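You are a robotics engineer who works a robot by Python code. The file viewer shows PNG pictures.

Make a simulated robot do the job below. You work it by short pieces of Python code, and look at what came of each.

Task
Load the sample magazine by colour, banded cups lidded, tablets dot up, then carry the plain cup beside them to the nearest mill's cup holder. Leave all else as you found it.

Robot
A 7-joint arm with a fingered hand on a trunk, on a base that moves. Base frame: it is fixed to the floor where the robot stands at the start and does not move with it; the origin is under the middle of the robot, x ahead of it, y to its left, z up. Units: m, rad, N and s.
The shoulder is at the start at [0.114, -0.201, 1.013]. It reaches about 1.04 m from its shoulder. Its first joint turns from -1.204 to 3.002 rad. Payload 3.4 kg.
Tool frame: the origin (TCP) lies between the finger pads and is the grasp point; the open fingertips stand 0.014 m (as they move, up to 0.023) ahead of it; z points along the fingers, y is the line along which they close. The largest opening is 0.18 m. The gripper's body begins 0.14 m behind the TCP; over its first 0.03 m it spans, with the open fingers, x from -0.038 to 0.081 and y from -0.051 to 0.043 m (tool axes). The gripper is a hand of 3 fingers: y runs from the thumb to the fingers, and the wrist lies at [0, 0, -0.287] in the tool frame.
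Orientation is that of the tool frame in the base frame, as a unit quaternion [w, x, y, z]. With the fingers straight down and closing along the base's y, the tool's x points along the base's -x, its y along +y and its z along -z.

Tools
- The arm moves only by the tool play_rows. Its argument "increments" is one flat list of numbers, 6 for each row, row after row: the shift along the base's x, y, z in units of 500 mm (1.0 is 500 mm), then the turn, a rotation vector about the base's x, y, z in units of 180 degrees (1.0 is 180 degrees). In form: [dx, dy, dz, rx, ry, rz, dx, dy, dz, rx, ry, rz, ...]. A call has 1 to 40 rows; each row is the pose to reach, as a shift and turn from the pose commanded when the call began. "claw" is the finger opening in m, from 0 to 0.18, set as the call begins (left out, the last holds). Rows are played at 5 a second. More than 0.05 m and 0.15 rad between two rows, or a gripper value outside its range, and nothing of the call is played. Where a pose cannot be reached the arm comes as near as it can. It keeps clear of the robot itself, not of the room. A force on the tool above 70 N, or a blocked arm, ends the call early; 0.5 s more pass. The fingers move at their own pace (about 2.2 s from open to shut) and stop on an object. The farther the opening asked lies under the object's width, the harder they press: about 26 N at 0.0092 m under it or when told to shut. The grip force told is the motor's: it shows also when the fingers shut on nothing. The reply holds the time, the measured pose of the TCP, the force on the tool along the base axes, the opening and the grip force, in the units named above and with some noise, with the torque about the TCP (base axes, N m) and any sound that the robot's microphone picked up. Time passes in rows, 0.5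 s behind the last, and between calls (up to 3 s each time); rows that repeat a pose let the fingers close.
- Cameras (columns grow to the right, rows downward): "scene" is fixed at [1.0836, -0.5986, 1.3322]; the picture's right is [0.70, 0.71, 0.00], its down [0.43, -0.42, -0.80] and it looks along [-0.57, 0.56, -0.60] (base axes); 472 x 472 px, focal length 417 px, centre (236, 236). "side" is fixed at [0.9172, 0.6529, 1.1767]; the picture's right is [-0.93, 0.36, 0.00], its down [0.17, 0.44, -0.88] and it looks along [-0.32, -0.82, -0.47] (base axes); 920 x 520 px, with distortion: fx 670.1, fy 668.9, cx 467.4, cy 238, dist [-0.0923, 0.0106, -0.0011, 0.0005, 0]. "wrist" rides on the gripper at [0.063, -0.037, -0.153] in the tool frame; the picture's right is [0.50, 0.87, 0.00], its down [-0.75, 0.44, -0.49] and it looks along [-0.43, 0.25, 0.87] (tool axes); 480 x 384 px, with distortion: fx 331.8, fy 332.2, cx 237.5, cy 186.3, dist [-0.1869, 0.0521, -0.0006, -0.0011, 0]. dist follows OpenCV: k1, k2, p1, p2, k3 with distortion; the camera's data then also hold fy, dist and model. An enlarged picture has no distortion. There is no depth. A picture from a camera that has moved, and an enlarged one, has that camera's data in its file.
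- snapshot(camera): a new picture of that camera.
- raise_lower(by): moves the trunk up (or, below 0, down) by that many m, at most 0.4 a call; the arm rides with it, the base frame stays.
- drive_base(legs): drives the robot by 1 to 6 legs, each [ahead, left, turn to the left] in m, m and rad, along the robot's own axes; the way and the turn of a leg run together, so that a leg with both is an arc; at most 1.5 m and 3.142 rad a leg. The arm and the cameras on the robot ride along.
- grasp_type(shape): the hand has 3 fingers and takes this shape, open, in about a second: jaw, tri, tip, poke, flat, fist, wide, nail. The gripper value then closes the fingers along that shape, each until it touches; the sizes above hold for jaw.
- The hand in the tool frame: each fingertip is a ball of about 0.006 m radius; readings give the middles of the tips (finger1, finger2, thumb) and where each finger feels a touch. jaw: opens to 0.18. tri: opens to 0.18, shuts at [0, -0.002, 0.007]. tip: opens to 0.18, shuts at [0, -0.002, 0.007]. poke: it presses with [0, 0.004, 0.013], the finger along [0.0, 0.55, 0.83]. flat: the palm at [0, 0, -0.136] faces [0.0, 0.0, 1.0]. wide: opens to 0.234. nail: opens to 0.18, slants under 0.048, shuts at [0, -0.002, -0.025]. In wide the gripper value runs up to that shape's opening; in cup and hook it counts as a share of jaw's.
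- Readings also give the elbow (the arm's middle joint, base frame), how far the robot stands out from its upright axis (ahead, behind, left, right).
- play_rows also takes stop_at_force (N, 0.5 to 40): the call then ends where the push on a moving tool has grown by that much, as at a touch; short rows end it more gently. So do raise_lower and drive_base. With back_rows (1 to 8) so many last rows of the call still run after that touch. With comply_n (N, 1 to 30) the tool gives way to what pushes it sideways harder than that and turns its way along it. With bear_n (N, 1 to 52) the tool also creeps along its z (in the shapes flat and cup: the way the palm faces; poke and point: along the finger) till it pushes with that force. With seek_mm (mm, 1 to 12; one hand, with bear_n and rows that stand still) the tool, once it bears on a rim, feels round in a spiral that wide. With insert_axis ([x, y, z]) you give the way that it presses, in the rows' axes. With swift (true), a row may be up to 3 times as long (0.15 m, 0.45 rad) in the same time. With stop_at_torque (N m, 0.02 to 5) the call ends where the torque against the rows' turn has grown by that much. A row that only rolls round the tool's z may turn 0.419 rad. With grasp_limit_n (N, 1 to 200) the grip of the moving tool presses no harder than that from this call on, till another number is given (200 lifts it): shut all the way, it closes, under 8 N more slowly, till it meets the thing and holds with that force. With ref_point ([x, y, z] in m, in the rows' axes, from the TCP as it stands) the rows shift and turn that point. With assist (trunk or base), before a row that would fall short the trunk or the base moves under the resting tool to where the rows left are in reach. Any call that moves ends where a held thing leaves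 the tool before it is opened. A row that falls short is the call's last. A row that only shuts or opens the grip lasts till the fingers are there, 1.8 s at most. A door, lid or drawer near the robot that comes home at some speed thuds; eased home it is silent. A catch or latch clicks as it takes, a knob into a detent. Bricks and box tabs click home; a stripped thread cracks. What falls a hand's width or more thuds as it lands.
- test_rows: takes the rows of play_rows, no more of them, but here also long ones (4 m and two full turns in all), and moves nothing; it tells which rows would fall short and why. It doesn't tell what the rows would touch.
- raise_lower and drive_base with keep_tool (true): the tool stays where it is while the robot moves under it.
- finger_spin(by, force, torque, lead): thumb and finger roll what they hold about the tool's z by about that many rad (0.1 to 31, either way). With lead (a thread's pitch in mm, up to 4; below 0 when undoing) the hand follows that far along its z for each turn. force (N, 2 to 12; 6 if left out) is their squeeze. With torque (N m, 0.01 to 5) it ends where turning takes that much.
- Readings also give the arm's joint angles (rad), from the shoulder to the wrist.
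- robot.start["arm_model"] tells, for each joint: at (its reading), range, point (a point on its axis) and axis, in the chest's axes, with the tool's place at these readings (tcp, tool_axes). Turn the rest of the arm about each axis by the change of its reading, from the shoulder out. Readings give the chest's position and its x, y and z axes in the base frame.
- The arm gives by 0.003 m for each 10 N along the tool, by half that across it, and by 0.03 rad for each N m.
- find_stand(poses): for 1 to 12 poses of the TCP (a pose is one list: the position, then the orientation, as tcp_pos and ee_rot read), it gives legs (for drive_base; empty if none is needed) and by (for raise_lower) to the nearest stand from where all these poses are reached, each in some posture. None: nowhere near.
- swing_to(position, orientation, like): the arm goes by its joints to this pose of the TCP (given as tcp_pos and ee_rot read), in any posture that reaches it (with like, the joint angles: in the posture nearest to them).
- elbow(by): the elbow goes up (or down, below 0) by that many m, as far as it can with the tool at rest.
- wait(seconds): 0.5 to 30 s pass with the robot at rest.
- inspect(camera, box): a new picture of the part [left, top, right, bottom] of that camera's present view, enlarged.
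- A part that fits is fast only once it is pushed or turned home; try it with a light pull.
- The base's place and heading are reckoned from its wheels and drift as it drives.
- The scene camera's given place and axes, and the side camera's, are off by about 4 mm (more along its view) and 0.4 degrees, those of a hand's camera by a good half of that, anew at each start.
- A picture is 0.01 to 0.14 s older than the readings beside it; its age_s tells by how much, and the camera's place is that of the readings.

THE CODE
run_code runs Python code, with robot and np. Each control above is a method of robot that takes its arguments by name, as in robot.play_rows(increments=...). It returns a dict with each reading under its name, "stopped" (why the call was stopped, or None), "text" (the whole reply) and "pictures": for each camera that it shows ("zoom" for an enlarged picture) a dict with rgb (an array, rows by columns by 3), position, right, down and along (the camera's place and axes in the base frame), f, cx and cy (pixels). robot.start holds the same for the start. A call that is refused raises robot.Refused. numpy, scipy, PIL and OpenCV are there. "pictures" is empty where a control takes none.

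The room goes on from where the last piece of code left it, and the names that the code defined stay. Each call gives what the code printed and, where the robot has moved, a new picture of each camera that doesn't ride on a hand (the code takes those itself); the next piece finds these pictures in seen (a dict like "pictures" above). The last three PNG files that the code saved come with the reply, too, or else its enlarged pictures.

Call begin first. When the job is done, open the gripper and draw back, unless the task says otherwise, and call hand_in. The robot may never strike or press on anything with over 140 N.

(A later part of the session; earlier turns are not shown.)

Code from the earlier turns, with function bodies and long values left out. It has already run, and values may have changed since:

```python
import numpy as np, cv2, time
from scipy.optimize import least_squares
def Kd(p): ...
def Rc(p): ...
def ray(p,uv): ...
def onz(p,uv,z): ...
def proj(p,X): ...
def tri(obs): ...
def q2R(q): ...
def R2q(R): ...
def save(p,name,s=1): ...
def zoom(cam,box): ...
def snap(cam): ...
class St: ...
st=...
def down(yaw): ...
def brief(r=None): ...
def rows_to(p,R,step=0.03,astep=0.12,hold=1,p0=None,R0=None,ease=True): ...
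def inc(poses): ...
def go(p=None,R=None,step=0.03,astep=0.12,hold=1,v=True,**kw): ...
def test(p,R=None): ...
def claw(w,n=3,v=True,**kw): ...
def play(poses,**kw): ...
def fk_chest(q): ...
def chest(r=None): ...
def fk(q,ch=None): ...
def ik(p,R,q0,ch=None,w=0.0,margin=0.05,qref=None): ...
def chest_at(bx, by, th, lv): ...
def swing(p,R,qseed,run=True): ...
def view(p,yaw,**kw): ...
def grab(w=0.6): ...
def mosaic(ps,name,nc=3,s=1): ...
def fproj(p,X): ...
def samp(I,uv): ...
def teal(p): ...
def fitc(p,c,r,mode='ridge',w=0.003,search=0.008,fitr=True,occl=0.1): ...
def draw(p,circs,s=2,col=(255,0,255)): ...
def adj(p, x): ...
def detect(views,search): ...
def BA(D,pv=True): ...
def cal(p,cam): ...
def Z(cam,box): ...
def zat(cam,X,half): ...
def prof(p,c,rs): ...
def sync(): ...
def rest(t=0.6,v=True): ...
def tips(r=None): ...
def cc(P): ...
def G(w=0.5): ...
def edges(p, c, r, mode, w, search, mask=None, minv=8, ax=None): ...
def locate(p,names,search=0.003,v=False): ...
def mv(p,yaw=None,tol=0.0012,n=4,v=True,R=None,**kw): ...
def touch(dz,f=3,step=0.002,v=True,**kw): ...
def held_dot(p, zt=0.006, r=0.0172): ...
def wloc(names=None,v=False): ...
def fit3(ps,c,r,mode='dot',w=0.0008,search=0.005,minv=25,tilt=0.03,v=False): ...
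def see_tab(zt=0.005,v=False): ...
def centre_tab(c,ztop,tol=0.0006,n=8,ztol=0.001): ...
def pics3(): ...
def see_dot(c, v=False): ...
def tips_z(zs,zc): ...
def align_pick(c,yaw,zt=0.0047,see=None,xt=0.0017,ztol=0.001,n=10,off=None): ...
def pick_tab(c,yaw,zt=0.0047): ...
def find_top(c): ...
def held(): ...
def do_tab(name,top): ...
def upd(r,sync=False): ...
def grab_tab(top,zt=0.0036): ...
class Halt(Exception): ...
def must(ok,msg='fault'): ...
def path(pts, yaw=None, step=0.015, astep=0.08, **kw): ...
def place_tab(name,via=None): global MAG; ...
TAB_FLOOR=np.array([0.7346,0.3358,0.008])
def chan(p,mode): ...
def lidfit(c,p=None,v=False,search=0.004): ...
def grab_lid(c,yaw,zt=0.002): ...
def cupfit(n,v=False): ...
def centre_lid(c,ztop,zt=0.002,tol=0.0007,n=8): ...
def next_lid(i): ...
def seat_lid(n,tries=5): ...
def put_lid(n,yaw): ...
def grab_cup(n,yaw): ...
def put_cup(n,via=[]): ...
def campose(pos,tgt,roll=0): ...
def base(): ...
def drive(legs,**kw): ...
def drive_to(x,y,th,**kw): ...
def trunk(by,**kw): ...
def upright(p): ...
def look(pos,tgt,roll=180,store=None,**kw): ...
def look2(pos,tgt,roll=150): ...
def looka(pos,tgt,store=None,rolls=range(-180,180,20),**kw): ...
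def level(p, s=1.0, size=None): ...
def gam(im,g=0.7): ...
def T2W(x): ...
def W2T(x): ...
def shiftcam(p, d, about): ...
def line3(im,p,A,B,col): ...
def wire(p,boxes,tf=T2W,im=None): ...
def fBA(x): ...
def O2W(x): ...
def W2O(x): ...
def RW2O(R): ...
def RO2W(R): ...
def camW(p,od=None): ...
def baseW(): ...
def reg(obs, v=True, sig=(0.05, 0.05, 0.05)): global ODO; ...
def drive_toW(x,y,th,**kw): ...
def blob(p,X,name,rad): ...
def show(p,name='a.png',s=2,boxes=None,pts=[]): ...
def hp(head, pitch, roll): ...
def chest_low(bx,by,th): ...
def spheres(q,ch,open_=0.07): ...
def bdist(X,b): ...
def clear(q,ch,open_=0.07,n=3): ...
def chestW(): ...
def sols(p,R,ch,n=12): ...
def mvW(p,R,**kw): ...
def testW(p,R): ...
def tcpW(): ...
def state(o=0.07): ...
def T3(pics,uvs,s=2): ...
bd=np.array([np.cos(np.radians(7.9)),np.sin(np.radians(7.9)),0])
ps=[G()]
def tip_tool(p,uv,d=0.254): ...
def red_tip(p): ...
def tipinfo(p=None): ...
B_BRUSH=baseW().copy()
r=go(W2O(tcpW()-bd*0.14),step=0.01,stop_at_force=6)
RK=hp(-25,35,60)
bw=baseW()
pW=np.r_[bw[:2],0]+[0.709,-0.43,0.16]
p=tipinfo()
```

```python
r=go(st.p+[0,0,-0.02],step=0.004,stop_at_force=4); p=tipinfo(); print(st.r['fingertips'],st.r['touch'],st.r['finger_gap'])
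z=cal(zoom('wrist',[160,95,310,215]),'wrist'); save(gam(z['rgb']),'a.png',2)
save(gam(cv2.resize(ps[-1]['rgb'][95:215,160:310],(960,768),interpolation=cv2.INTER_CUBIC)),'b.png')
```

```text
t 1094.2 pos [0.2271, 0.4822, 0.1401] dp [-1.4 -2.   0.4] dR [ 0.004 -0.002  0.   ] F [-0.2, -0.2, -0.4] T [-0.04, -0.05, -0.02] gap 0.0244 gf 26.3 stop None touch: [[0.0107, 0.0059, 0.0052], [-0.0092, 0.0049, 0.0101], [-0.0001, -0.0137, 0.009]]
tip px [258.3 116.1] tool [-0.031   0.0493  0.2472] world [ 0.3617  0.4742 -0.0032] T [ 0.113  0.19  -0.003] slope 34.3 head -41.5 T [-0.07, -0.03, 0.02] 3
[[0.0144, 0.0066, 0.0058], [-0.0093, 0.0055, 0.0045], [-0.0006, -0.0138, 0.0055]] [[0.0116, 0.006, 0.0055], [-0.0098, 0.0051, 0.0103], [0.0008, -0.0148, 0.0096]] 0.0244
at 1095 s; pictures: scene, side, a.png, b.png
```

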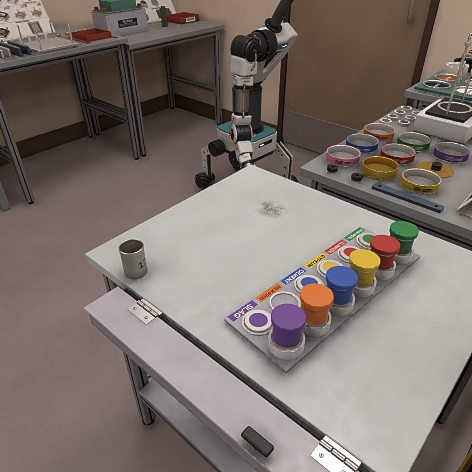

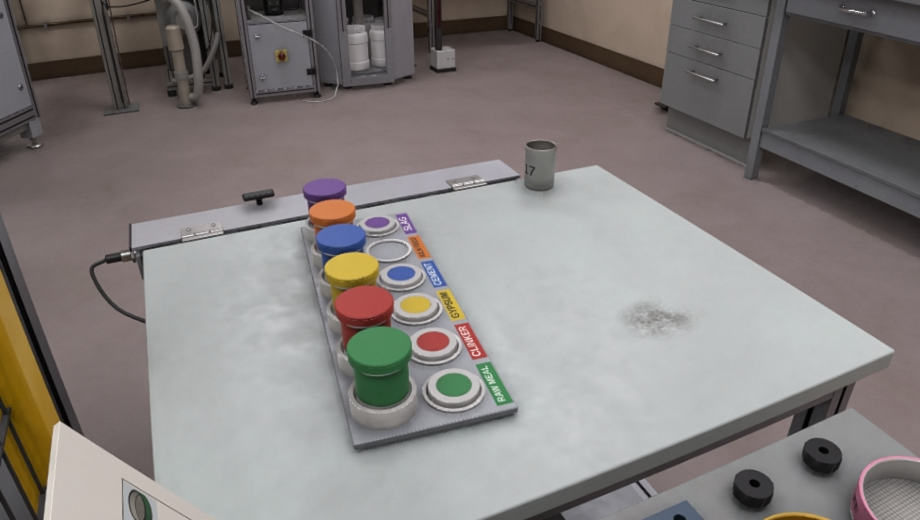

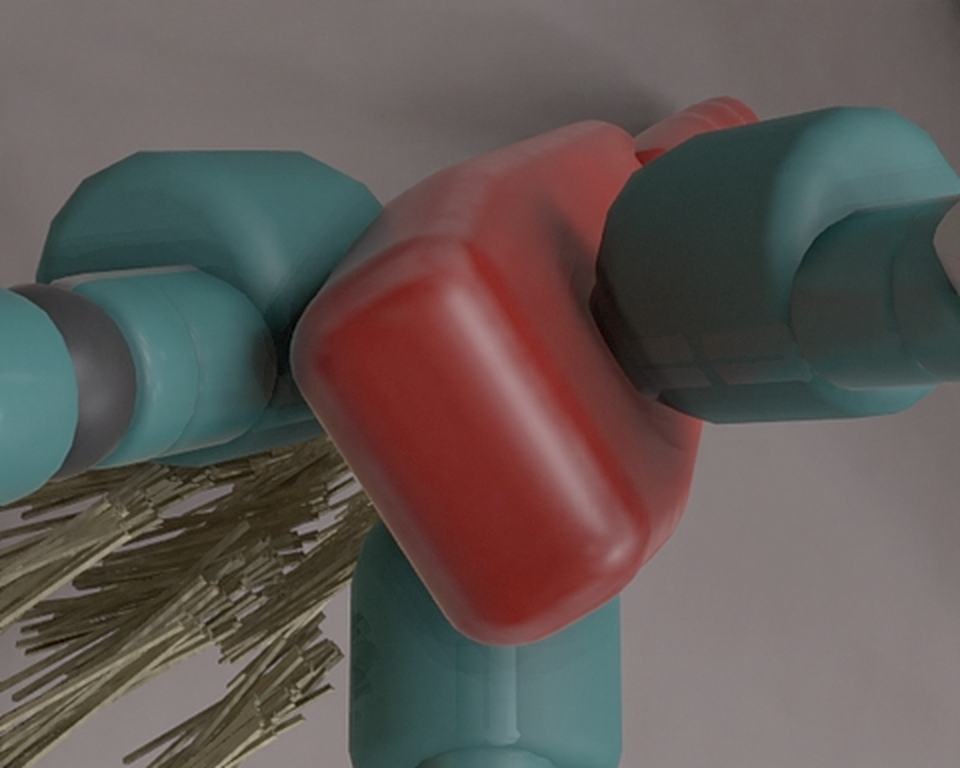

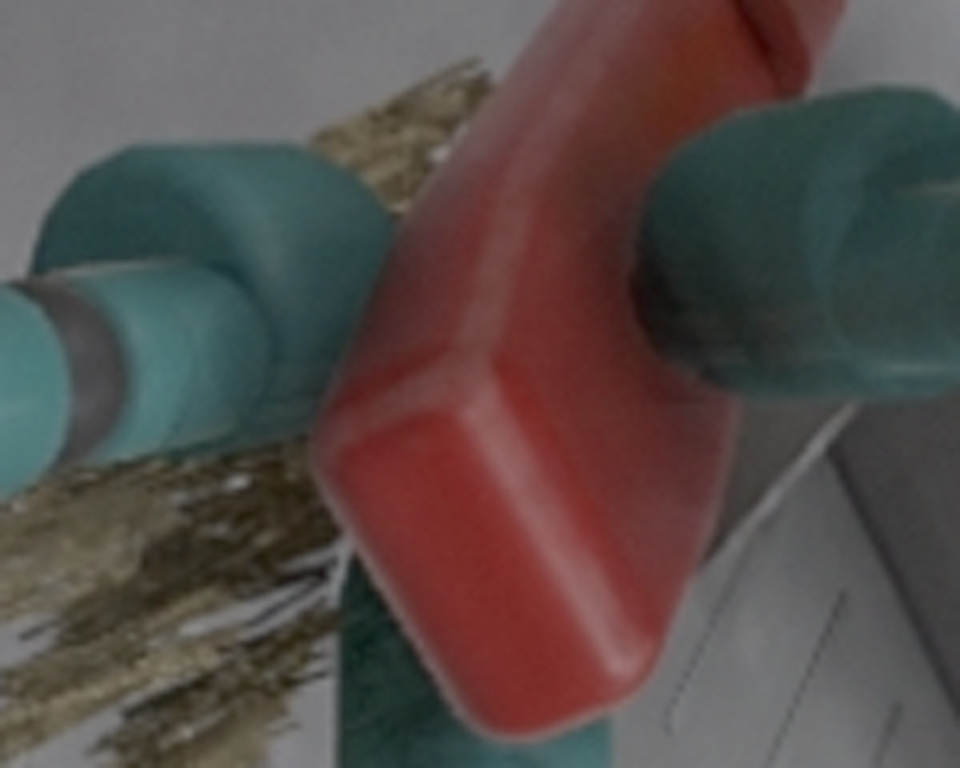

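```python
claw(0.0,n=4,grasp_limit_n=8)
t0=tcpW()
must(mvW(t0+[0,0,-0.008],hp(-44,36,60),n=1,v=True,step=0.004,astep=0.03,stop_at_force=8))
claw(0.0,n=4,grasp_limit_n=26); p=tipinfo(); state(0.03); show(p,pts=[TAB_FLOOR])
```

```text
t 1096.0 pos [0.2271, 0.4827, 0.14] dp [-1.4 -1.5  0.3] dR [ 0.004 -0.002  0.005] F [0.4, 0.1, -0.3] T [0.0, -0.04, 0.05] gap 0.0234 gf 8.0 stop None touch: [[0.0117, 0.0054, 0.0045], [-0.0087, 0.0063, 0.009], [0.0006, -0.0129, 0.0083]]
t 1099.3 pos [0.2258, 0.4817, 0.132] dp [-1.3 -1.   0. ] dR [-0.003  0.003 -0.001] F [-0.3, 1.4, -1.0] T [-0.06, -0.11, 0.08] gap 0.0237 gf 7.5 stop None touch: [[0.0122, 0.007, 0.0058], [-0.0082, 0.0058, 0.008], [0.0005, -0.0135, 0.0085]]
t 1100.2 pos [0.2255, 0.4813, 0.1318] dp [-1.6 -1.4 -0.2] dR [-0.002  0.004 -0.003] F [1.7, -0.3, -1.7] T [-0.03, -0.06, 0.0] gap 0.0242 gf 26.5 stop None touch: [[0.0131, 0.0073, 0.0053], [-0.0081, 0.0068, 0.0091], [-0.0012, -0.0136, 0.009]]
tip px [285.4 104.2] tool [-0.0027  0.0696  0.2443] world [0.3154 0.4165 0.0147] T [0.064 0.134 0.015] slope 27.5 head -60.2 T [-0.06, -0.02, -0.01] 3
tcpW [0.2033 0.612  0.1318] q [ 0.8  -0.23  0.94  0.88 -2.68 -0.12 -2.89] clear [(0.111, 'floor', 'finger'), (0.26, 's_shelf', 'cam'), (0.29, 's_legFR', 'finger')]
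at 1101 s; pictures: scene, side, a.png
```

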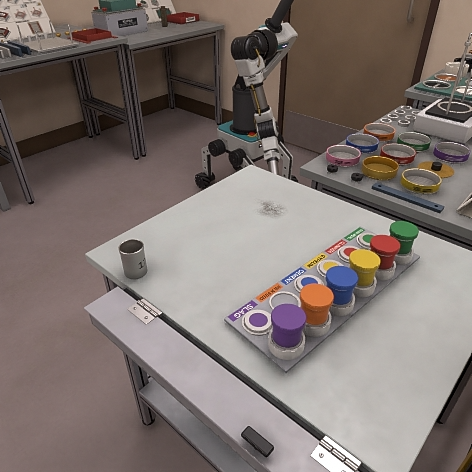

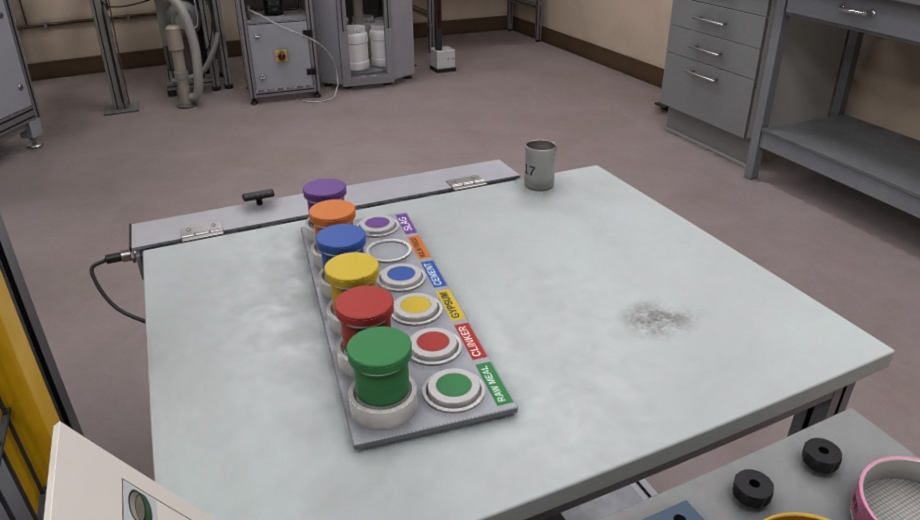

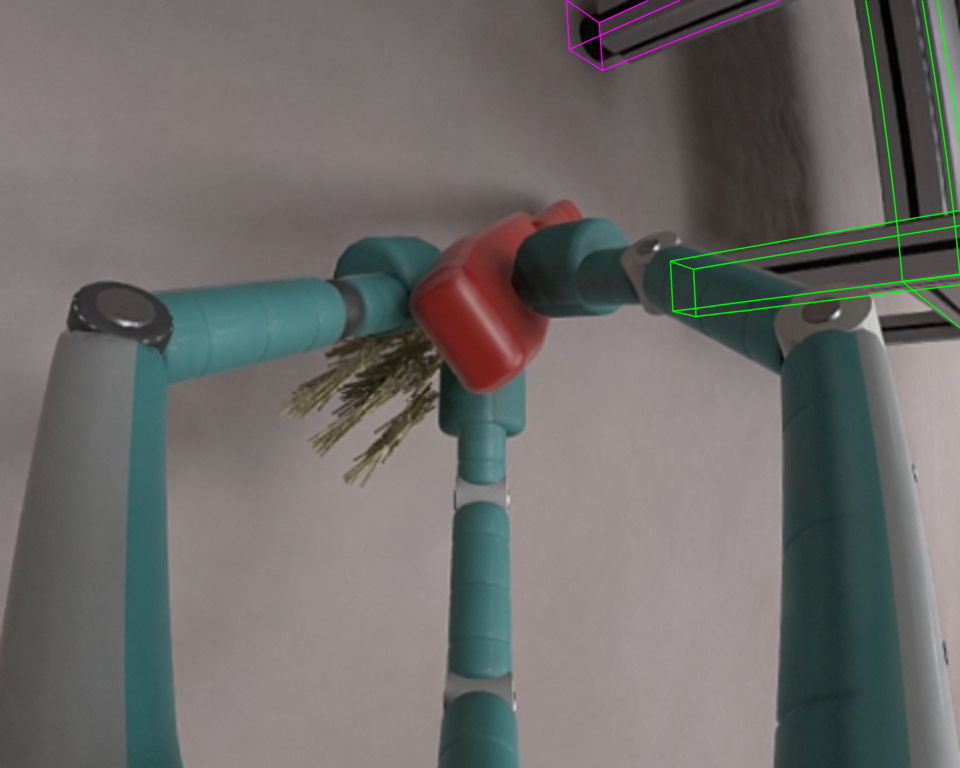

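```python
ch167=(np.array([0.079,0.1532,1.0504]),np.array([[0.9613,0.0785,-0.2641],[-0.0807,0.9967,0.0028],[0.2635,0.0186,0.9645]]).T)
q167=np.array([1.96,0.36,-1.82,1.436,-1.431,1.386,1.663]); a=fk(q167,ch167); print(a[3][5],a[2][5]); SG=np.sign(a[3][5]@[0.93,-0.36,0])
def spheres(q,ch,open_=0.07):
    p,R,pts,axs=fk(q,ch); S=[]
    def seg(a,b,r0,r1,n,name):
        for f in np.linspace(0,1,n): S.append((a+(b-a)*f,r0+(r1-r0)*f,name))
    seg(pts[1],pts[3],0.075,0.07,9,'upper'); seg(pts[3]-axs[3]*0.03,pts[3]+axs[3]*0.03,0.075,0.075,2,'elbow')
    f=(pts[5]-pts[3])/np.linalg.norm(pts[5]-pts[3])
    seg(pts[3],pts[5]-f*0.12,0.06,0.05,6,'fore'); seg(pts[5]-f*0.10+SG*axs[5]*0.04,pts[5]+SG*axs[5]*0.068,0.048,0.05,4,'lump')
    seg(pts[5]-R[:,2]*0.005,pts[5]+R[:,2]*0.04,0.053,0.05,3,'wrist')
    seg(pts[5]+R[:,2]*0.06,p-R[:,2]*0.165,0.04,0.05,4,'palm'); S.append((p+R@[0.066,-0.038,-0.163],0.022,'cam'))
    for a in np.radians([30,150,270]):
        d=R@[np.cos(a),np.sin(a),0]; ro=open_/2
        seg(p+d*0.035-R[:,2]*0.135,p+d*(ro+0.04)-R[:,2]*0.075,0.011,0.011,3,'finger'); seg(p+d*(ro+0.04)-R[:,2]*0.075,p+d*(ro+0.016),0.011,0.014,4,'finger')
    return S
qc=np.array(st.r['joint angles'])
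def rakepose(hb,pitch,z,over=0.046,roll=60,c=TAB_FLOOR):
    d=np.array([np.cos(np.radians(hb)),np.sin(np.radians(hb)),0]); L=np.sqrt(0.254**2-(z-0.012)**2)
    p=c+d*(over-L); p[2]=z; return p,hp(hb+16,pitch,roll)
for hb in (-32,-36,-40):
  for pitch,z in ((30,0.115),(30,0.145),(26,0.13)):
    p,R=rakepose(hb,pitch,z); bx=p[:2]-[0.72,-0.41]; ch=chest_low(bx[0],bx[1],0)
    q,e=ik(p,R,np.array([0.55,0.05,0.46,1.1,-2.71,0.12,-2.49]),ch,w=0.003); print(hb,pitch,z,bx.round(3),q.round(2),round(e,4),clear(q,ch,0.025,4))
```

```text
[-0.9041  0.4273 -0.0073] [0.6057 0.2143 1.0229]
-32 30 0.115 [-0.143  0.844] [ 0.63  0.31 -0.01  0.74 -2.81 -0.21 -2.  ] 0.0001 [(0.005, 's_legFR', 'finger'), (0.046, 's_shelf', 'cam'), (0.056, 's_rail', 'palm'), (0.089, 'floor', 'finger')]
-32 30 0.145 [-0.13   0.836] [ 0.55  0.31  0.04  0.92 -2.69 -0.12 -2.14] 0.0001 [(0.008, 's_legFR', 'finger'), (0.016, 's_shelf', 'cam'), (0.029, 's_rail', 'palm'), (0.113, 'm_legFL', 'lump')]
-32 26 0.13 [-0.137  0.841] [ 0.61  0.3   0.01  0.75 -2.81 -0.29 -2.02] 0.0001 [(0.005, 's_legFR', 'finger'), (0.04, 's_shelf', 'cam'), (0.051, 's_rail', 'palm'), (0.103, 'floor', 'finger')]
-36 30 0.115 [-0.136  0.855] [ 0.63  0.24  0.12  0.74 -2.8  -0.21 -2.11] 0.0001 [(0.023, 's_legFR', 'finger'), (0.046, 's_shelf', 'cam'), (0.068, 's_rail', 'palm'), (0.089, 'floor', 'finger')]
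-36 30 0.145 [-0.123  0.846] [ 0.55  0.22  0.17  0.92 -2.7  -0.1  -2.25] 0.0001 [(0.016, 's_shelf', 'cam'), (0.023, 's_legFR', 'finger'), (0.044, 's_rail', 'palm'), (0.119, 'floor', 'finger')]
-36 26 0.13 [-0.13   0.851] [ 0.61  0.23  0.12  0.76 -2.81 -0.28 -2.11] 0.0001 [(0.021, 's_legFR', 'finger'), (0.04, 's_shelf', 'cam'), (0.061, 's_rail', 'finger'), (0.103, 'floor', 'finger')]
-40 30 0.115 [-0.128  0.865] [ 0.64  0.16  0.24  0.74 -2.8  -0.21 -2.22] 0.0001 [(0.04, 's_legFR', 'finger'), (0.041, 's_shelf', 'wrist'), (0.08, 's_rail', 'finger'), (0.089, 'floor', 'finger')]
-40 30 0.145 [-0.116  0.855] [ 0.56  0.12  0.3   0.93 -2.72 -0.1  -2.34] 0.0 [(0.013, 's_shelf', 'palm'), (0.038, 's_legFR', 'finger'), (0.054, 's_rail', 'finger'), (0.119, 'floor', 'finger')]
-40 26 0.13 [-0.122  0.861] [ 0.62  0.15  0.24  0.76 -2.81 -0.28 -2.2 ] 0.0001 [(0.039, 's_legFR', 'finger'), (0.04, 's_shelf', 'cam'), (0.071, 's_rail', 'finger'), (0.103, 'floor', 'finger')]
at 1101 s; pictures: none, as the robot has not moved
```

```python
RK=hp(-23,27,60); bw=baseW(); pW=np.r_[bw[:2],0]+[0.72,-0.41,0.128]
print(testW(pW,RK))
must(mvW(pW+[0,0,0.012],RK,n=1,v=True,step=0.004,astep=0.03,stop_at_force=8)); tipinfo(); state(0.025)
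drive_toW(-0.31,1.01,bw[2],stop_at_force=6); p=tipinfo(); state(0.025); print(baseW()); show(p,pts=[TAB_FLOOR]); RV=[p]
```

```text
every row is in reach
t 1105.2 pos [0.2468, 0.5038, 0.141] dp [-1.  -1.5  1. ] dR [0.003 0.006 0.001] F [0.7, 0.6, -1.7] T [0.1, 0.1, -0.02] gap 0.0246 gf 25.9 stop None touch: [[0.0115, 0.0066, 0.0051], [-0.0098, 0.0055, 0.0089], [-0.0011, -0.0136, 0.0088]]
tip px [268.4 113.7] tool [-0.023   0.0561  0.2467] world [0.4017 0.4958 0.0351] T [0.154 0.209 0.035] slope 24.7 head -38.1 T [0.11, 0.08, -0.04] 3
tcpW [0.22   0.6381 0.1412] q [ 0.59  0.2   0.11  0.82 -2.48 -0.25 -2.44] clear [(0.118, 'floor', 'finger'), (0.248, 's_shelf', 'finger'), (0.305, 's_legFR', 'finger')]
base [-0.2167, 0.9703, -0.202] tcp [0.4183, 0.4257, 0.1399] None []
tip px [248.9 119.3] tool [-0.0415  0.0418  0.2471] world [0.5759 0.4574 0.0132] T [0.326 0.162 0.013] slope 30.0 head -38.2 T [0.11, 0.1, 0.02] 3
tcpW [0.403  0.5934 0.14  ] q [ 0.6   0.2   0.1   0.82 -2.48 -0.25 -2.44] clear [(0.109, 's_shelf', 'finger'), (0.118, 'floor', 'finger'), (0.173, 's_legFR', 'finger')]
[-0.3232  1.0088 -0.0125]
at 1110 s; pictures: scene, side, a.png
```

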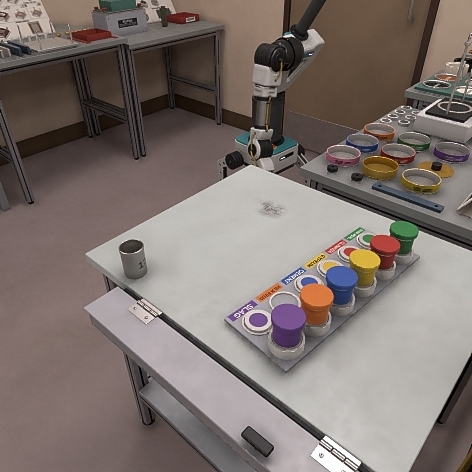

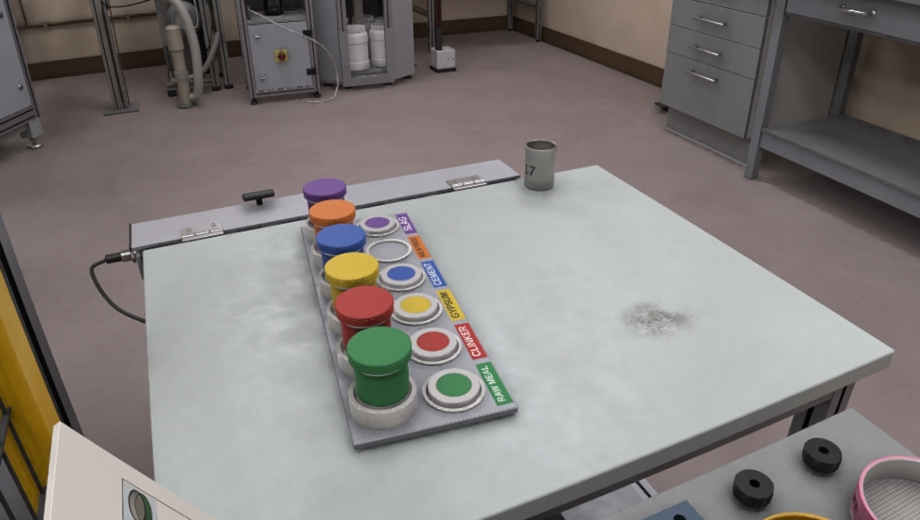

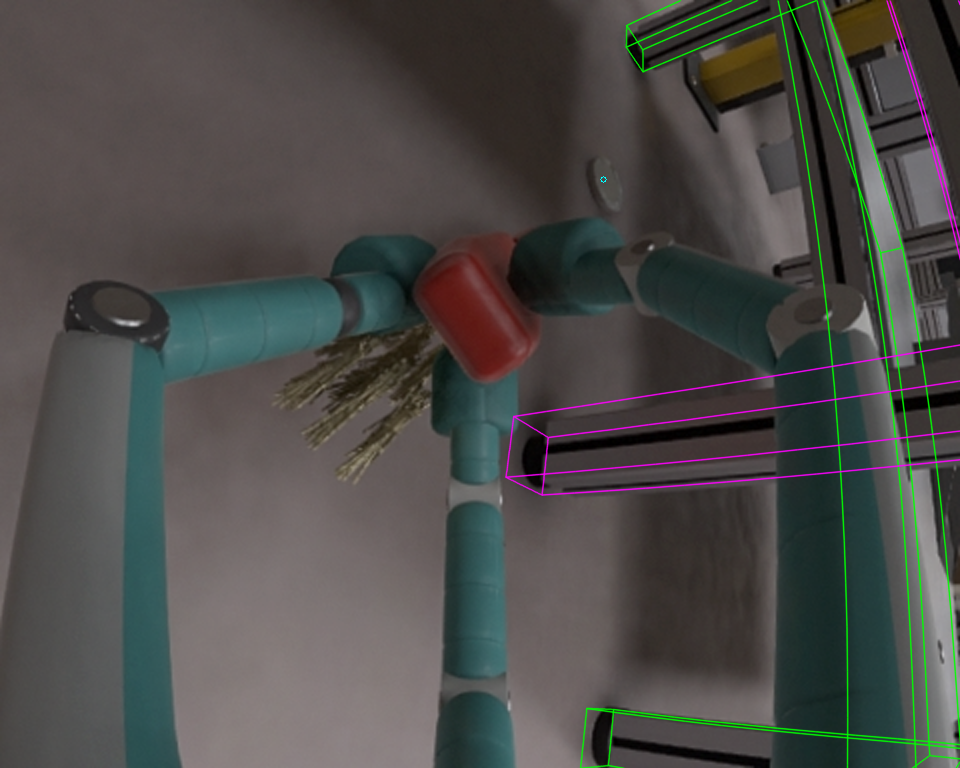

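```python
FEET=dict(sFR=[0.46,0.3777,0.003],mFL=[0.2985,0.2428,0.001],mRL=[0.9743,0.2924,0.008])
reg([(p,np.array(u)/2,X) for u,X in [((535,460),FEET['sFR']),((603,738),FEET['mFL']),((636,48),FEET['mRL']),((605,183),TAB_FLOOR)]],sig=(0.02,0.02,0.02))
t0=tcpW(); t0[2]=0.115
must(mvW(t0,hp(-23,31,60),n=1,v=True,step=0.004,astep=0.02,stop_at_force=6)); p=tipinfo(); state(0.025); show(p,pts=[TAB_FLOOR])
z=cal(zoom('wrist',[210,60,340,164]),'wrist'); save(gam(z['rgb']),'b.png',2)
```

```text
base in world [-0.3217  1.0147 -0.0156] change [ 0.0016  0.0059 -0.0031] res [-0.5  0.5  0.3 -0.4  0.1  1.3 -0.1 -1.2]
t 1113.0 pos [0.4181, 0.425, 0.1152] dp [-0.2 -0.5  0.2] dR [-0.008 -0.009 -0.004] F [0.3, -0.8, -0.5] T [-0.11, -0.14, 0.02] gap 0.0245 gf 26.5 stop None touch: [[0.0133, 0.0053, 0.0045], [-0.008, 0.005, 0.0093], [0.0001, -0.015, 0.0089]]
tip px [256.1 115.8] tool [-0.033   0.0461  0.2476] world [ 0.5746  0.4615 -0.0146] T [ 0.325  0.166 -0.015] slope 30.7 head -38.2 T [-0.14, -0.1, 0.02] 3
tcpW [0.403  0.5967 0.115 ] q [ 0.65  0.22  0.06  0.71 -2.49 -0.25 -2.39] clear [(0.093, 'floor', 'finger'), (0.123, 's_shelf', 'finger'), (0.177, 's_legFR', 'finger')]
at 1113 s; pictures: scene, side, a.png, b.png
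```

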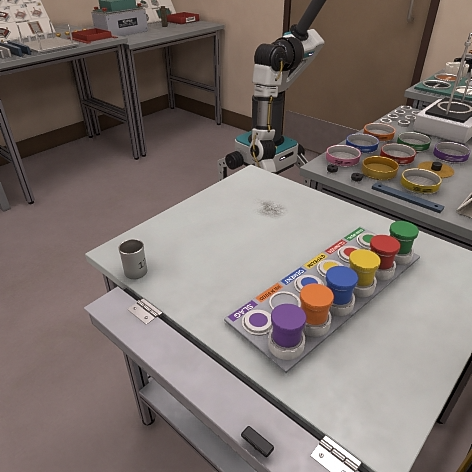

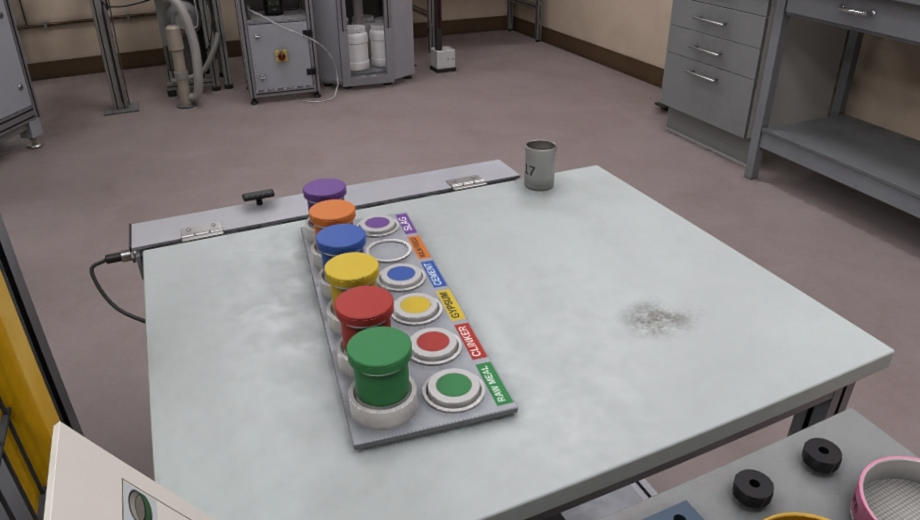

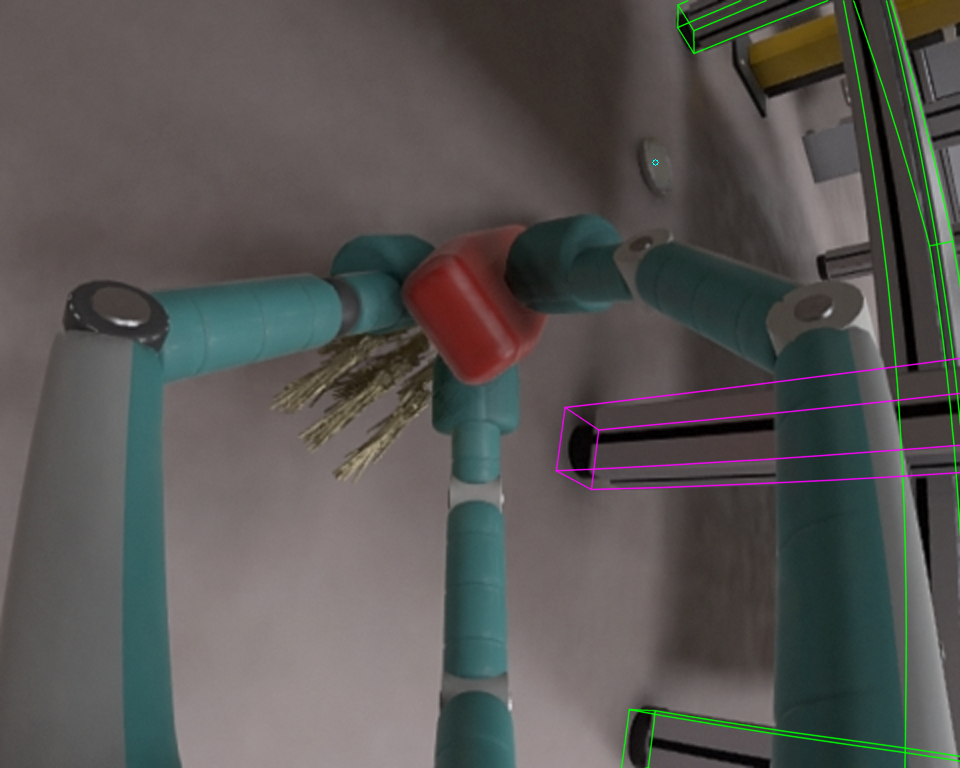

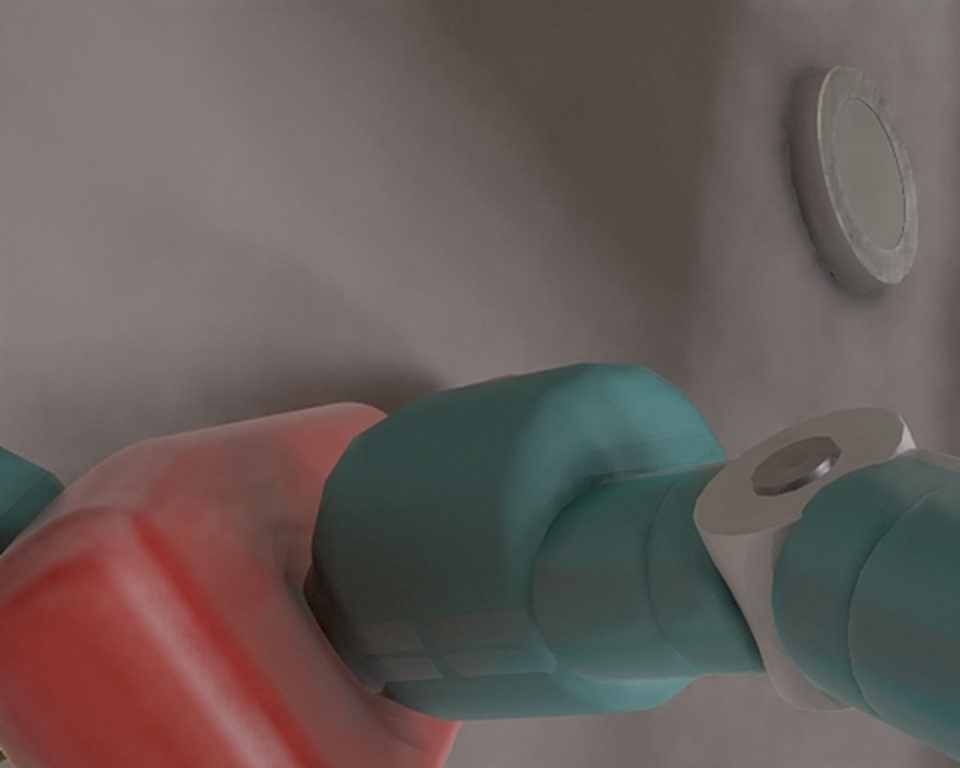

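```python
z['tp']=p['tp']; z['tR']=p['tR']
t=tip_tool(z,np.array([505,376])/2); w=O2W(p['tp']+p['tR'].apply(t)); print('tip left edge',t,w,onz(camW(z),np.array([505,376])/2,0.012))
c=onz(camW(z),np.array([868,175])/2,0.0086); print('tablet',c)
d=w-tcpW(); hb=np.arctan2(d[1],d[0]); print(np.degrees(hb),d)
DV=np.array([np.cos(hb),np.sin(hb),0]); LV=np.array([-DV[1],DV[0],0])
tipc=w-LV*0.008; TIPOFF=tipc-tcpW()
want=c+LV*0.048-DV*0.03; mvv=want-tipc; mvv[2]=0; print('move',mvv)
bw=baseW(); drive_toW(bw[0]+mvv[0],bw[1]+mvv[1],bw[2],stop_at_force=5); p=G(); state(0.025); brief()
show(p,pts=[c,tcpW()+TIPOFF]); z=cal(zoom('wrist',[210,60,340,164]),'wrist'); save(gam(z['rgb']),'b.png',2)
```

```text
tip left edge [-0.0098  0.0665  0.245 ] [0.5841 0.4508 0.0129] [0.5852 0.4498 0.012 ]
tablet [0.7354 0.3316 0.0086]
-38.82884517344382 [ 0.1812 -0.1458 -0.1021]
move [ 0.163  -0.0568  0.    ]
base [-0.0649, 0.885, -0.208] tcp [0.5635, 0.3371, 0.1133] None []
tcpW [0.5623 0.5373 0.1132] q [ 0.65  0.22  0.06  0.71 -2.49 -0.23 -2.39] clear [(0.041, 's_shelf', 'cam'), (0.094, 'floor', 'finger'), (0.114, 's_legFR', 'finger')]
t 1118.9 pos [0.5635, 0.3372, 0.1132] dp [ 0.   0.1 -0.1] dR [0. 0. 0.] F [0.6, 0.5, -0.6] T [-0.25, -0.11, -0.02] gap 0.0246 gf 25.5 stop None touch: [[0.0121, 0.0049, 0.005], [-0.0093, 0.0042, 0.0091], [-0.0002, -0.0151, 0.0087]]
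at 1119 s; pictures: scene, side, a.png, b.png
```

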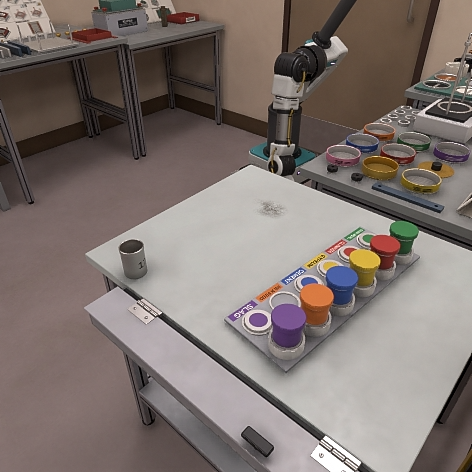

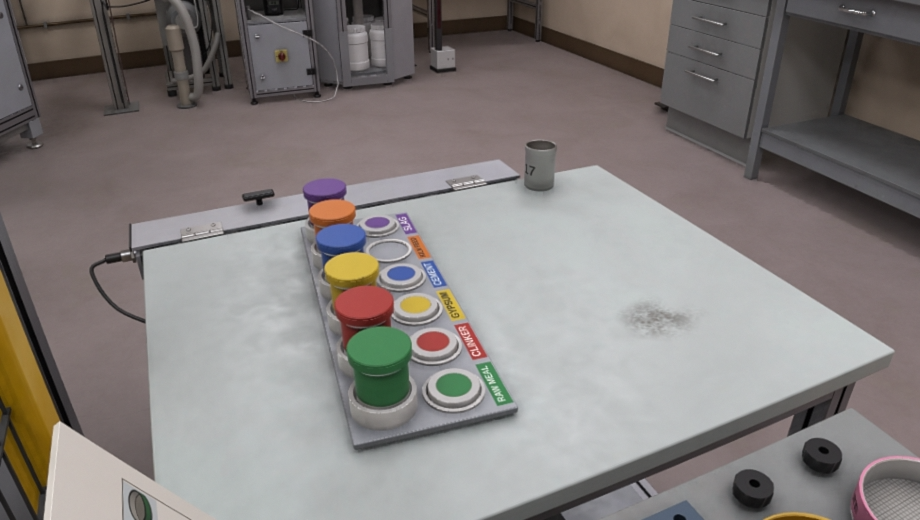

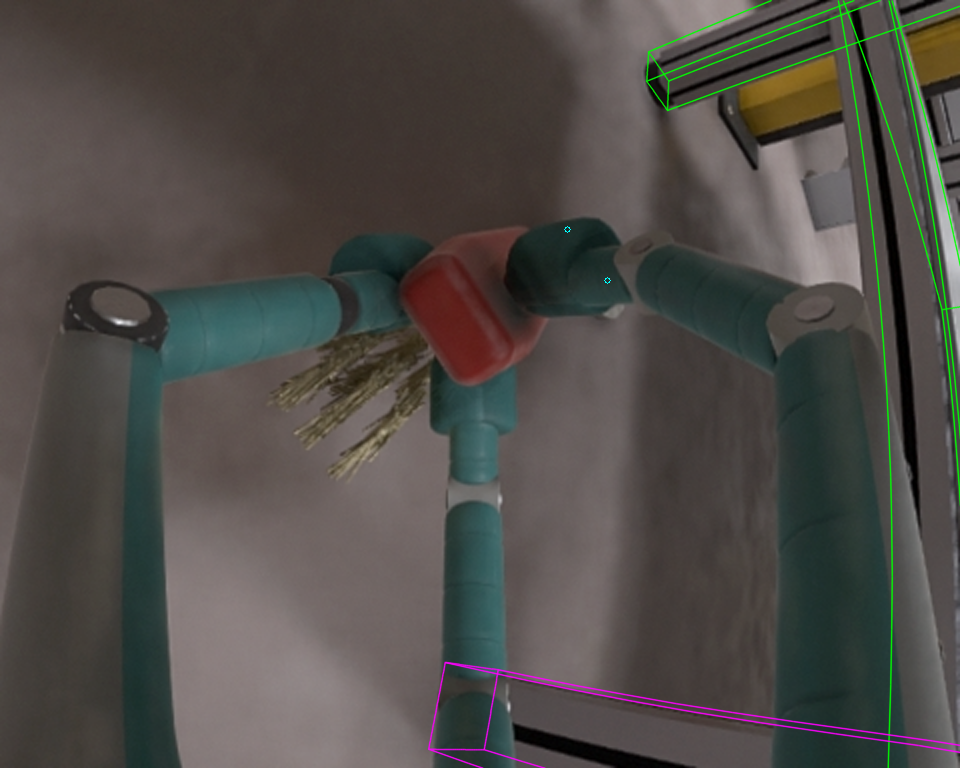

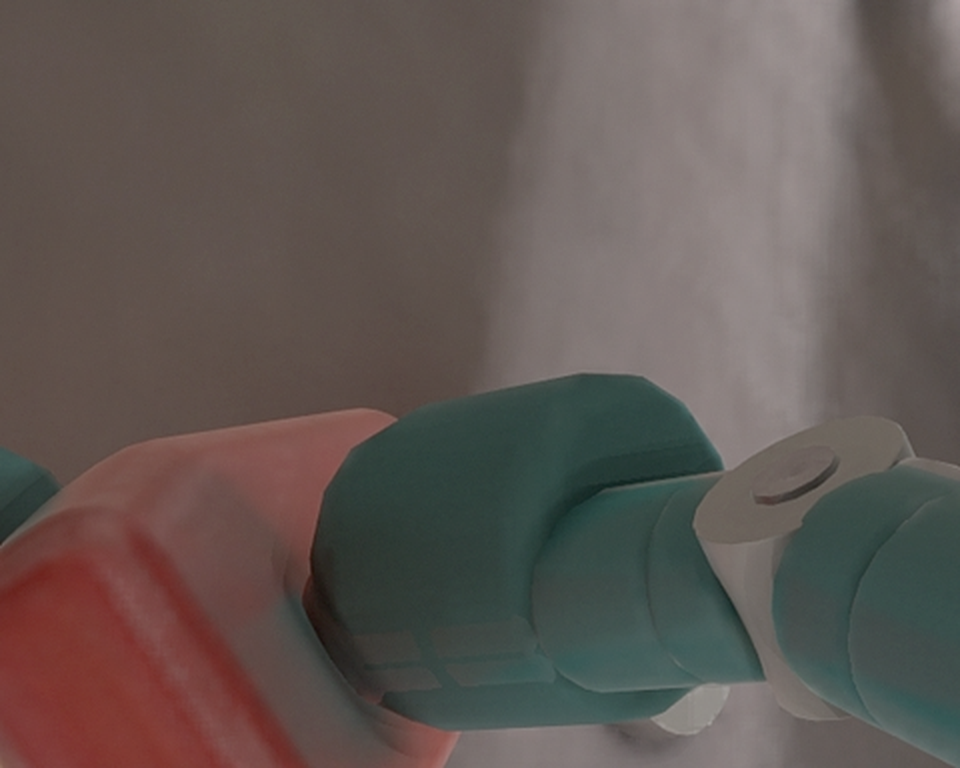

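```python
def predict(dW):
    c,C=chestW(); return clear(np.array(st.r['joint angles']),(c+dW,C),0.025,3)
print(predict(DV*0.05),predict(DV*0.08-LV*0.02),predict(DV*0.08-LV*0.046))
T_START=tcpW().copy()
bw=baseW(); m=DV*0.045; drive_toW(bw[0]+m[0],bw[1]+m[1],bw[2],stop_at_force=5); state(0.025); brief()
Rn=st.R
for dv,lv in [(0.078,-0.018),(0.082,-0.046)]:
    t=T_START+DV*dv+LV*lv; t[2]=0.117
    print(test(W2O(t),Rn).split('\n')[0])
    r=go(W2O(t),Rn,step=0.005,stop_at_force=4); state(0.025)
    if r['stopped'] or r['short']: break
p=G(); brief(); show(p,pts=[c,tcpW()+TIPOFF]); z=cal(zoom('wrist',[180,80,330,200]),'wrist'); save(gam(z['rgb']),'b.png',2)
```

```text
[(0.028, 's_shelf', 'wrist'), (0.091, 's_legFR', 'finger'), (0.094, 'floor', 'finger')] [(0.021, 's_shelf', 'wrist'), (0.064, 's_legFR', 'finger'), (0.089, 's_rail', 'finger')] [(0.034, 's_shelf', 'wrist'), (0.038, 's_legFR', 'finger'), (0.074, 's_rail', 'palm')]
base [-0.0385, 0.8448, -0.208] tcp [0.5914, 0.304, 0.114] None []
tcpW [0.5959 0.5098 0.114 ] q [ 0.65  0.22  0.06  0.71 -2.49 -0.23 -2.39] clear [(0.031, 's_shelf', 'wrist'), (0.093, 's_legFR', 'finger'), (0.094, 'floor', 'finger')]
t 1121.3 pos [0.5914, 0.304, 0.114] dp [0. 0. 0.] dR [0. 0. 0.] F [0.3, 0.5, -0.5] T [-0.19, -0.12, -0.02] gap 0.025 gf 25.9 stop None touch: [[0.0117, 0.0049, 0.005], [-0.0089, 0.0041, 0.0091], [-0.0005, -0.0149, 0.0089]]
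every row is in reach
t 1123.9 pos [0.6007, 0.2645, 0.1164] dp [ 0.2 -1.7 -0.6] dR [0.002 0.003 0.   ] F [1.4, -1.3, -1.1] T [-0.13, -0.1, 0.05] gap 0.0252 gf 26.0 stop None touch: [[0.0123, 0.0052, 0.005], [-0.009, 0.0033, 0.0088], [0.0001, -0.0145, 0.0092]]
tcpW [0.6124 0.4727 0.1164] q [ 0.72  0.31 -0.04  0.62 -2.5  -0.24 -2.26] clear [(0.019, 's_shelf', 'wrist'), (0.065, 's_legFR', 'finger'), (0.09, 's_rail', 'finger')]
every row is in reach
t 1126.1 pos [0.5809, 0.2446, 0.1175] dp [-0.9 -0.4  0.5] dR [0.002 0.003 0.   ] F [0.3, -0.5, -0.1] T [-0.06, -0.14, 0.07] gap 0.025 gf 26.1 stop None touch: [[0.0111, 0.0055, 0.0044], [-0.0093, 0.004, 0.0082], [-0.0004, -0.0155, 0.0085]]
tcpW [0.5966 0.4495 0.1175] q [ 0.7   0.37 -0.08  0.63 -2.5  -0.24 -2.18] clear [(0.031, 's_shelf', 'wrist'), (0.038, 's_legFR', 'finger'), (0.07, 's_rail', 'palm')]
t 1126.6 pos [0.5808, 0.2446, 0.1174] dp [-1.  -0.4  0.4] dR [0.005 0.001 0.004] F [0.2, -0.1, -0.7] T [-0.08, -0.14, 0.1] gap 0.025 gf 26.3 stop None touch: [[0.0124, 0.0052, 0.005], [-0.009, 0.0042, 0.0088], [0.0001, -0.0153, 0.0088]]
at 1127 s; pictures: scene, side, a.png, b.png
```

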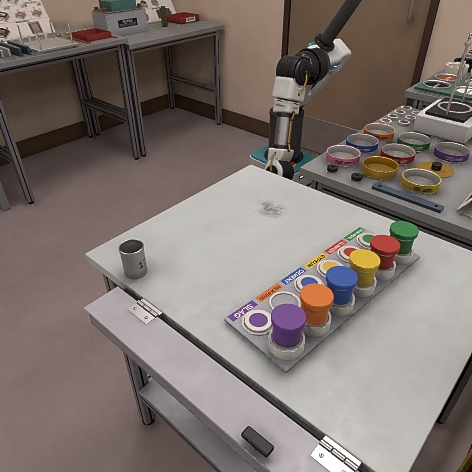

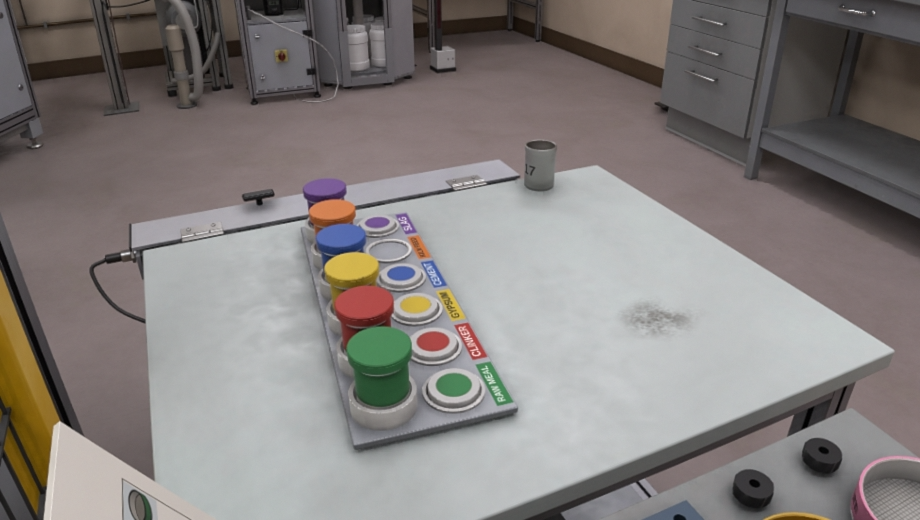

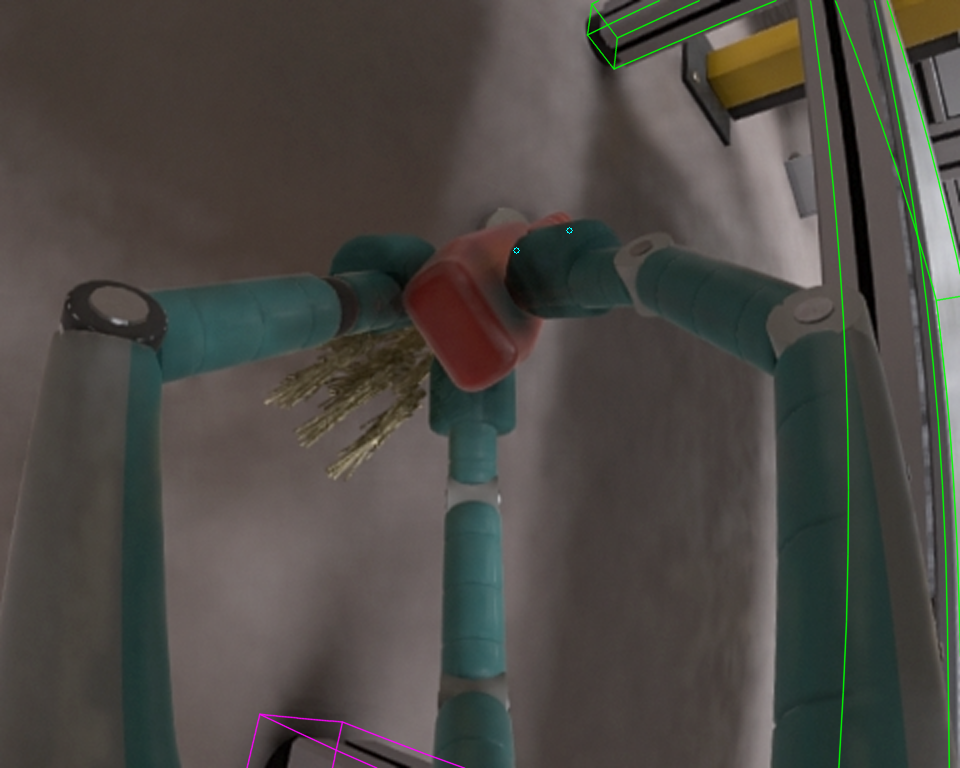

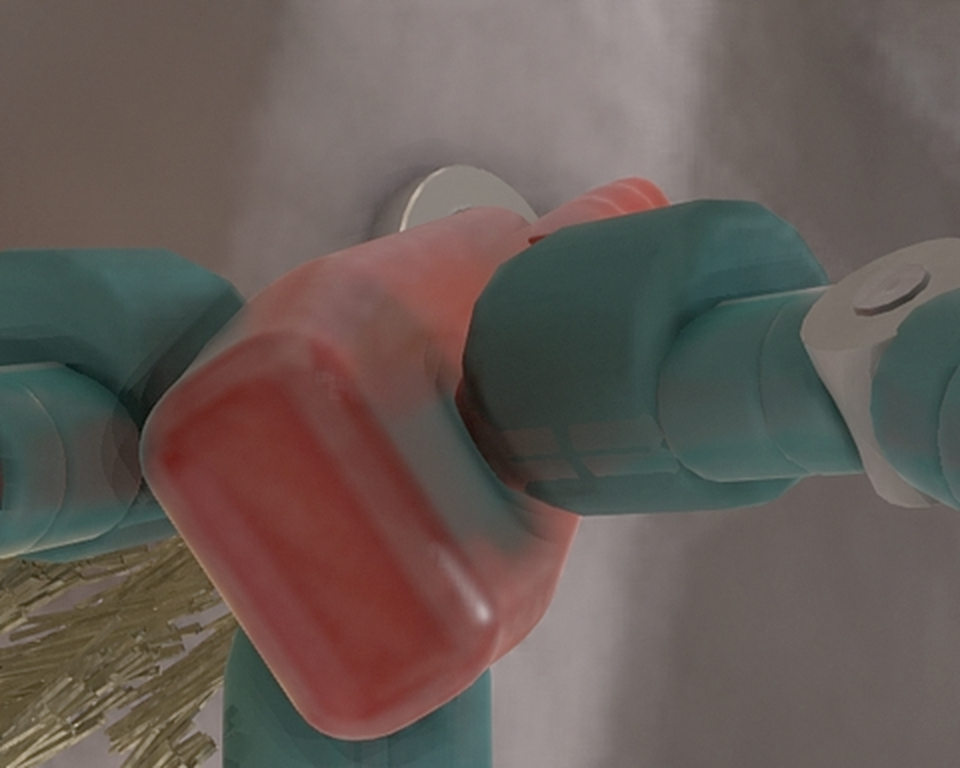

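```python
z['tp']=p['tp']; z['tR']=p['tR']; zw=camW(z)
A=onz(zw,np.array([[401,228],[412,195],[437,171],[462,166],[490,174],[515,192],[536,215]])/2,0.0086)
s=least_squares(lambda x:np.linalg.norm(A[:,:2]-x,axis=1)-0.0255,c[:2]); c2=np.r_[s.x,0.0086]; print('tablet',c2,s.fun.round(4))
t=tip_tool(z,np.array([648,180])/2); w=O2W(p['tp']+p['tR'].apply(t)); print('tip corner',w); 
tipc=w-LV*0.008; print('tip - tablet: along',(tipc-c2)@DV,'left',(tipc-c2)@LV)
def rakepic(name='b.png'):
    p=G(); z=cal(zoom('wrist',[180,70,330,190]),'wrist'); z['tp']=p['tp']; z['tR']=p['tR']; st.z=z; brief(); return gam(z['rgb'])
ims=[]
for k in range(2):
    t=tcpW()-DV*0.03; t[2]=0.115
    r=go(W2O(t),Rn,step=0.004,stop_at_force=6,v=False); ims.append(rakepic())
mosaic(ims,'b.png',2,2)
```

```text
tablet [0.7341 0.332  0.0086] [-0.      0.0002  0.     -0.0001 -0.0002 -0.0001  0.0003]
tip corner [0.78   0.3058 0.0164]
tip - tablet: along 0.05224439319936671 left 0.00032707658601609035
t 1129.4 pos [0.5633, 0.2664, 0.1154] dp [ 2.  -1.   0.4] dR [0.004 0.002 0.001] F [1.3, -1.0, -2.1] T [-0.07, -0.05, 0.03] gap 0.025 gf 25.7 stop None touch: [[0.0117, 0.0052, 0.0045], [-0.0083, 0.0053, 0.009], [-0.0009, -0.0148, 0.008]]
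t 1132.7 pos [0.5456, 0.2894, 0.1149] dp [ 1.8  0.2 -0.1] dR [0.002 0.003 0.   ] F [1.3, 0.2, -1.4] T [-0.13, -0.1, -0.01] gap 0.0248 gf 25.7 stop None touch: [[0.0114, 0.0055, 0.0055], [-0.0087, 0.0053, 0.0088], [-0.0003, -0.0136, 0.0085]]
at 1133 s; pictures: scene, side, b.png
```

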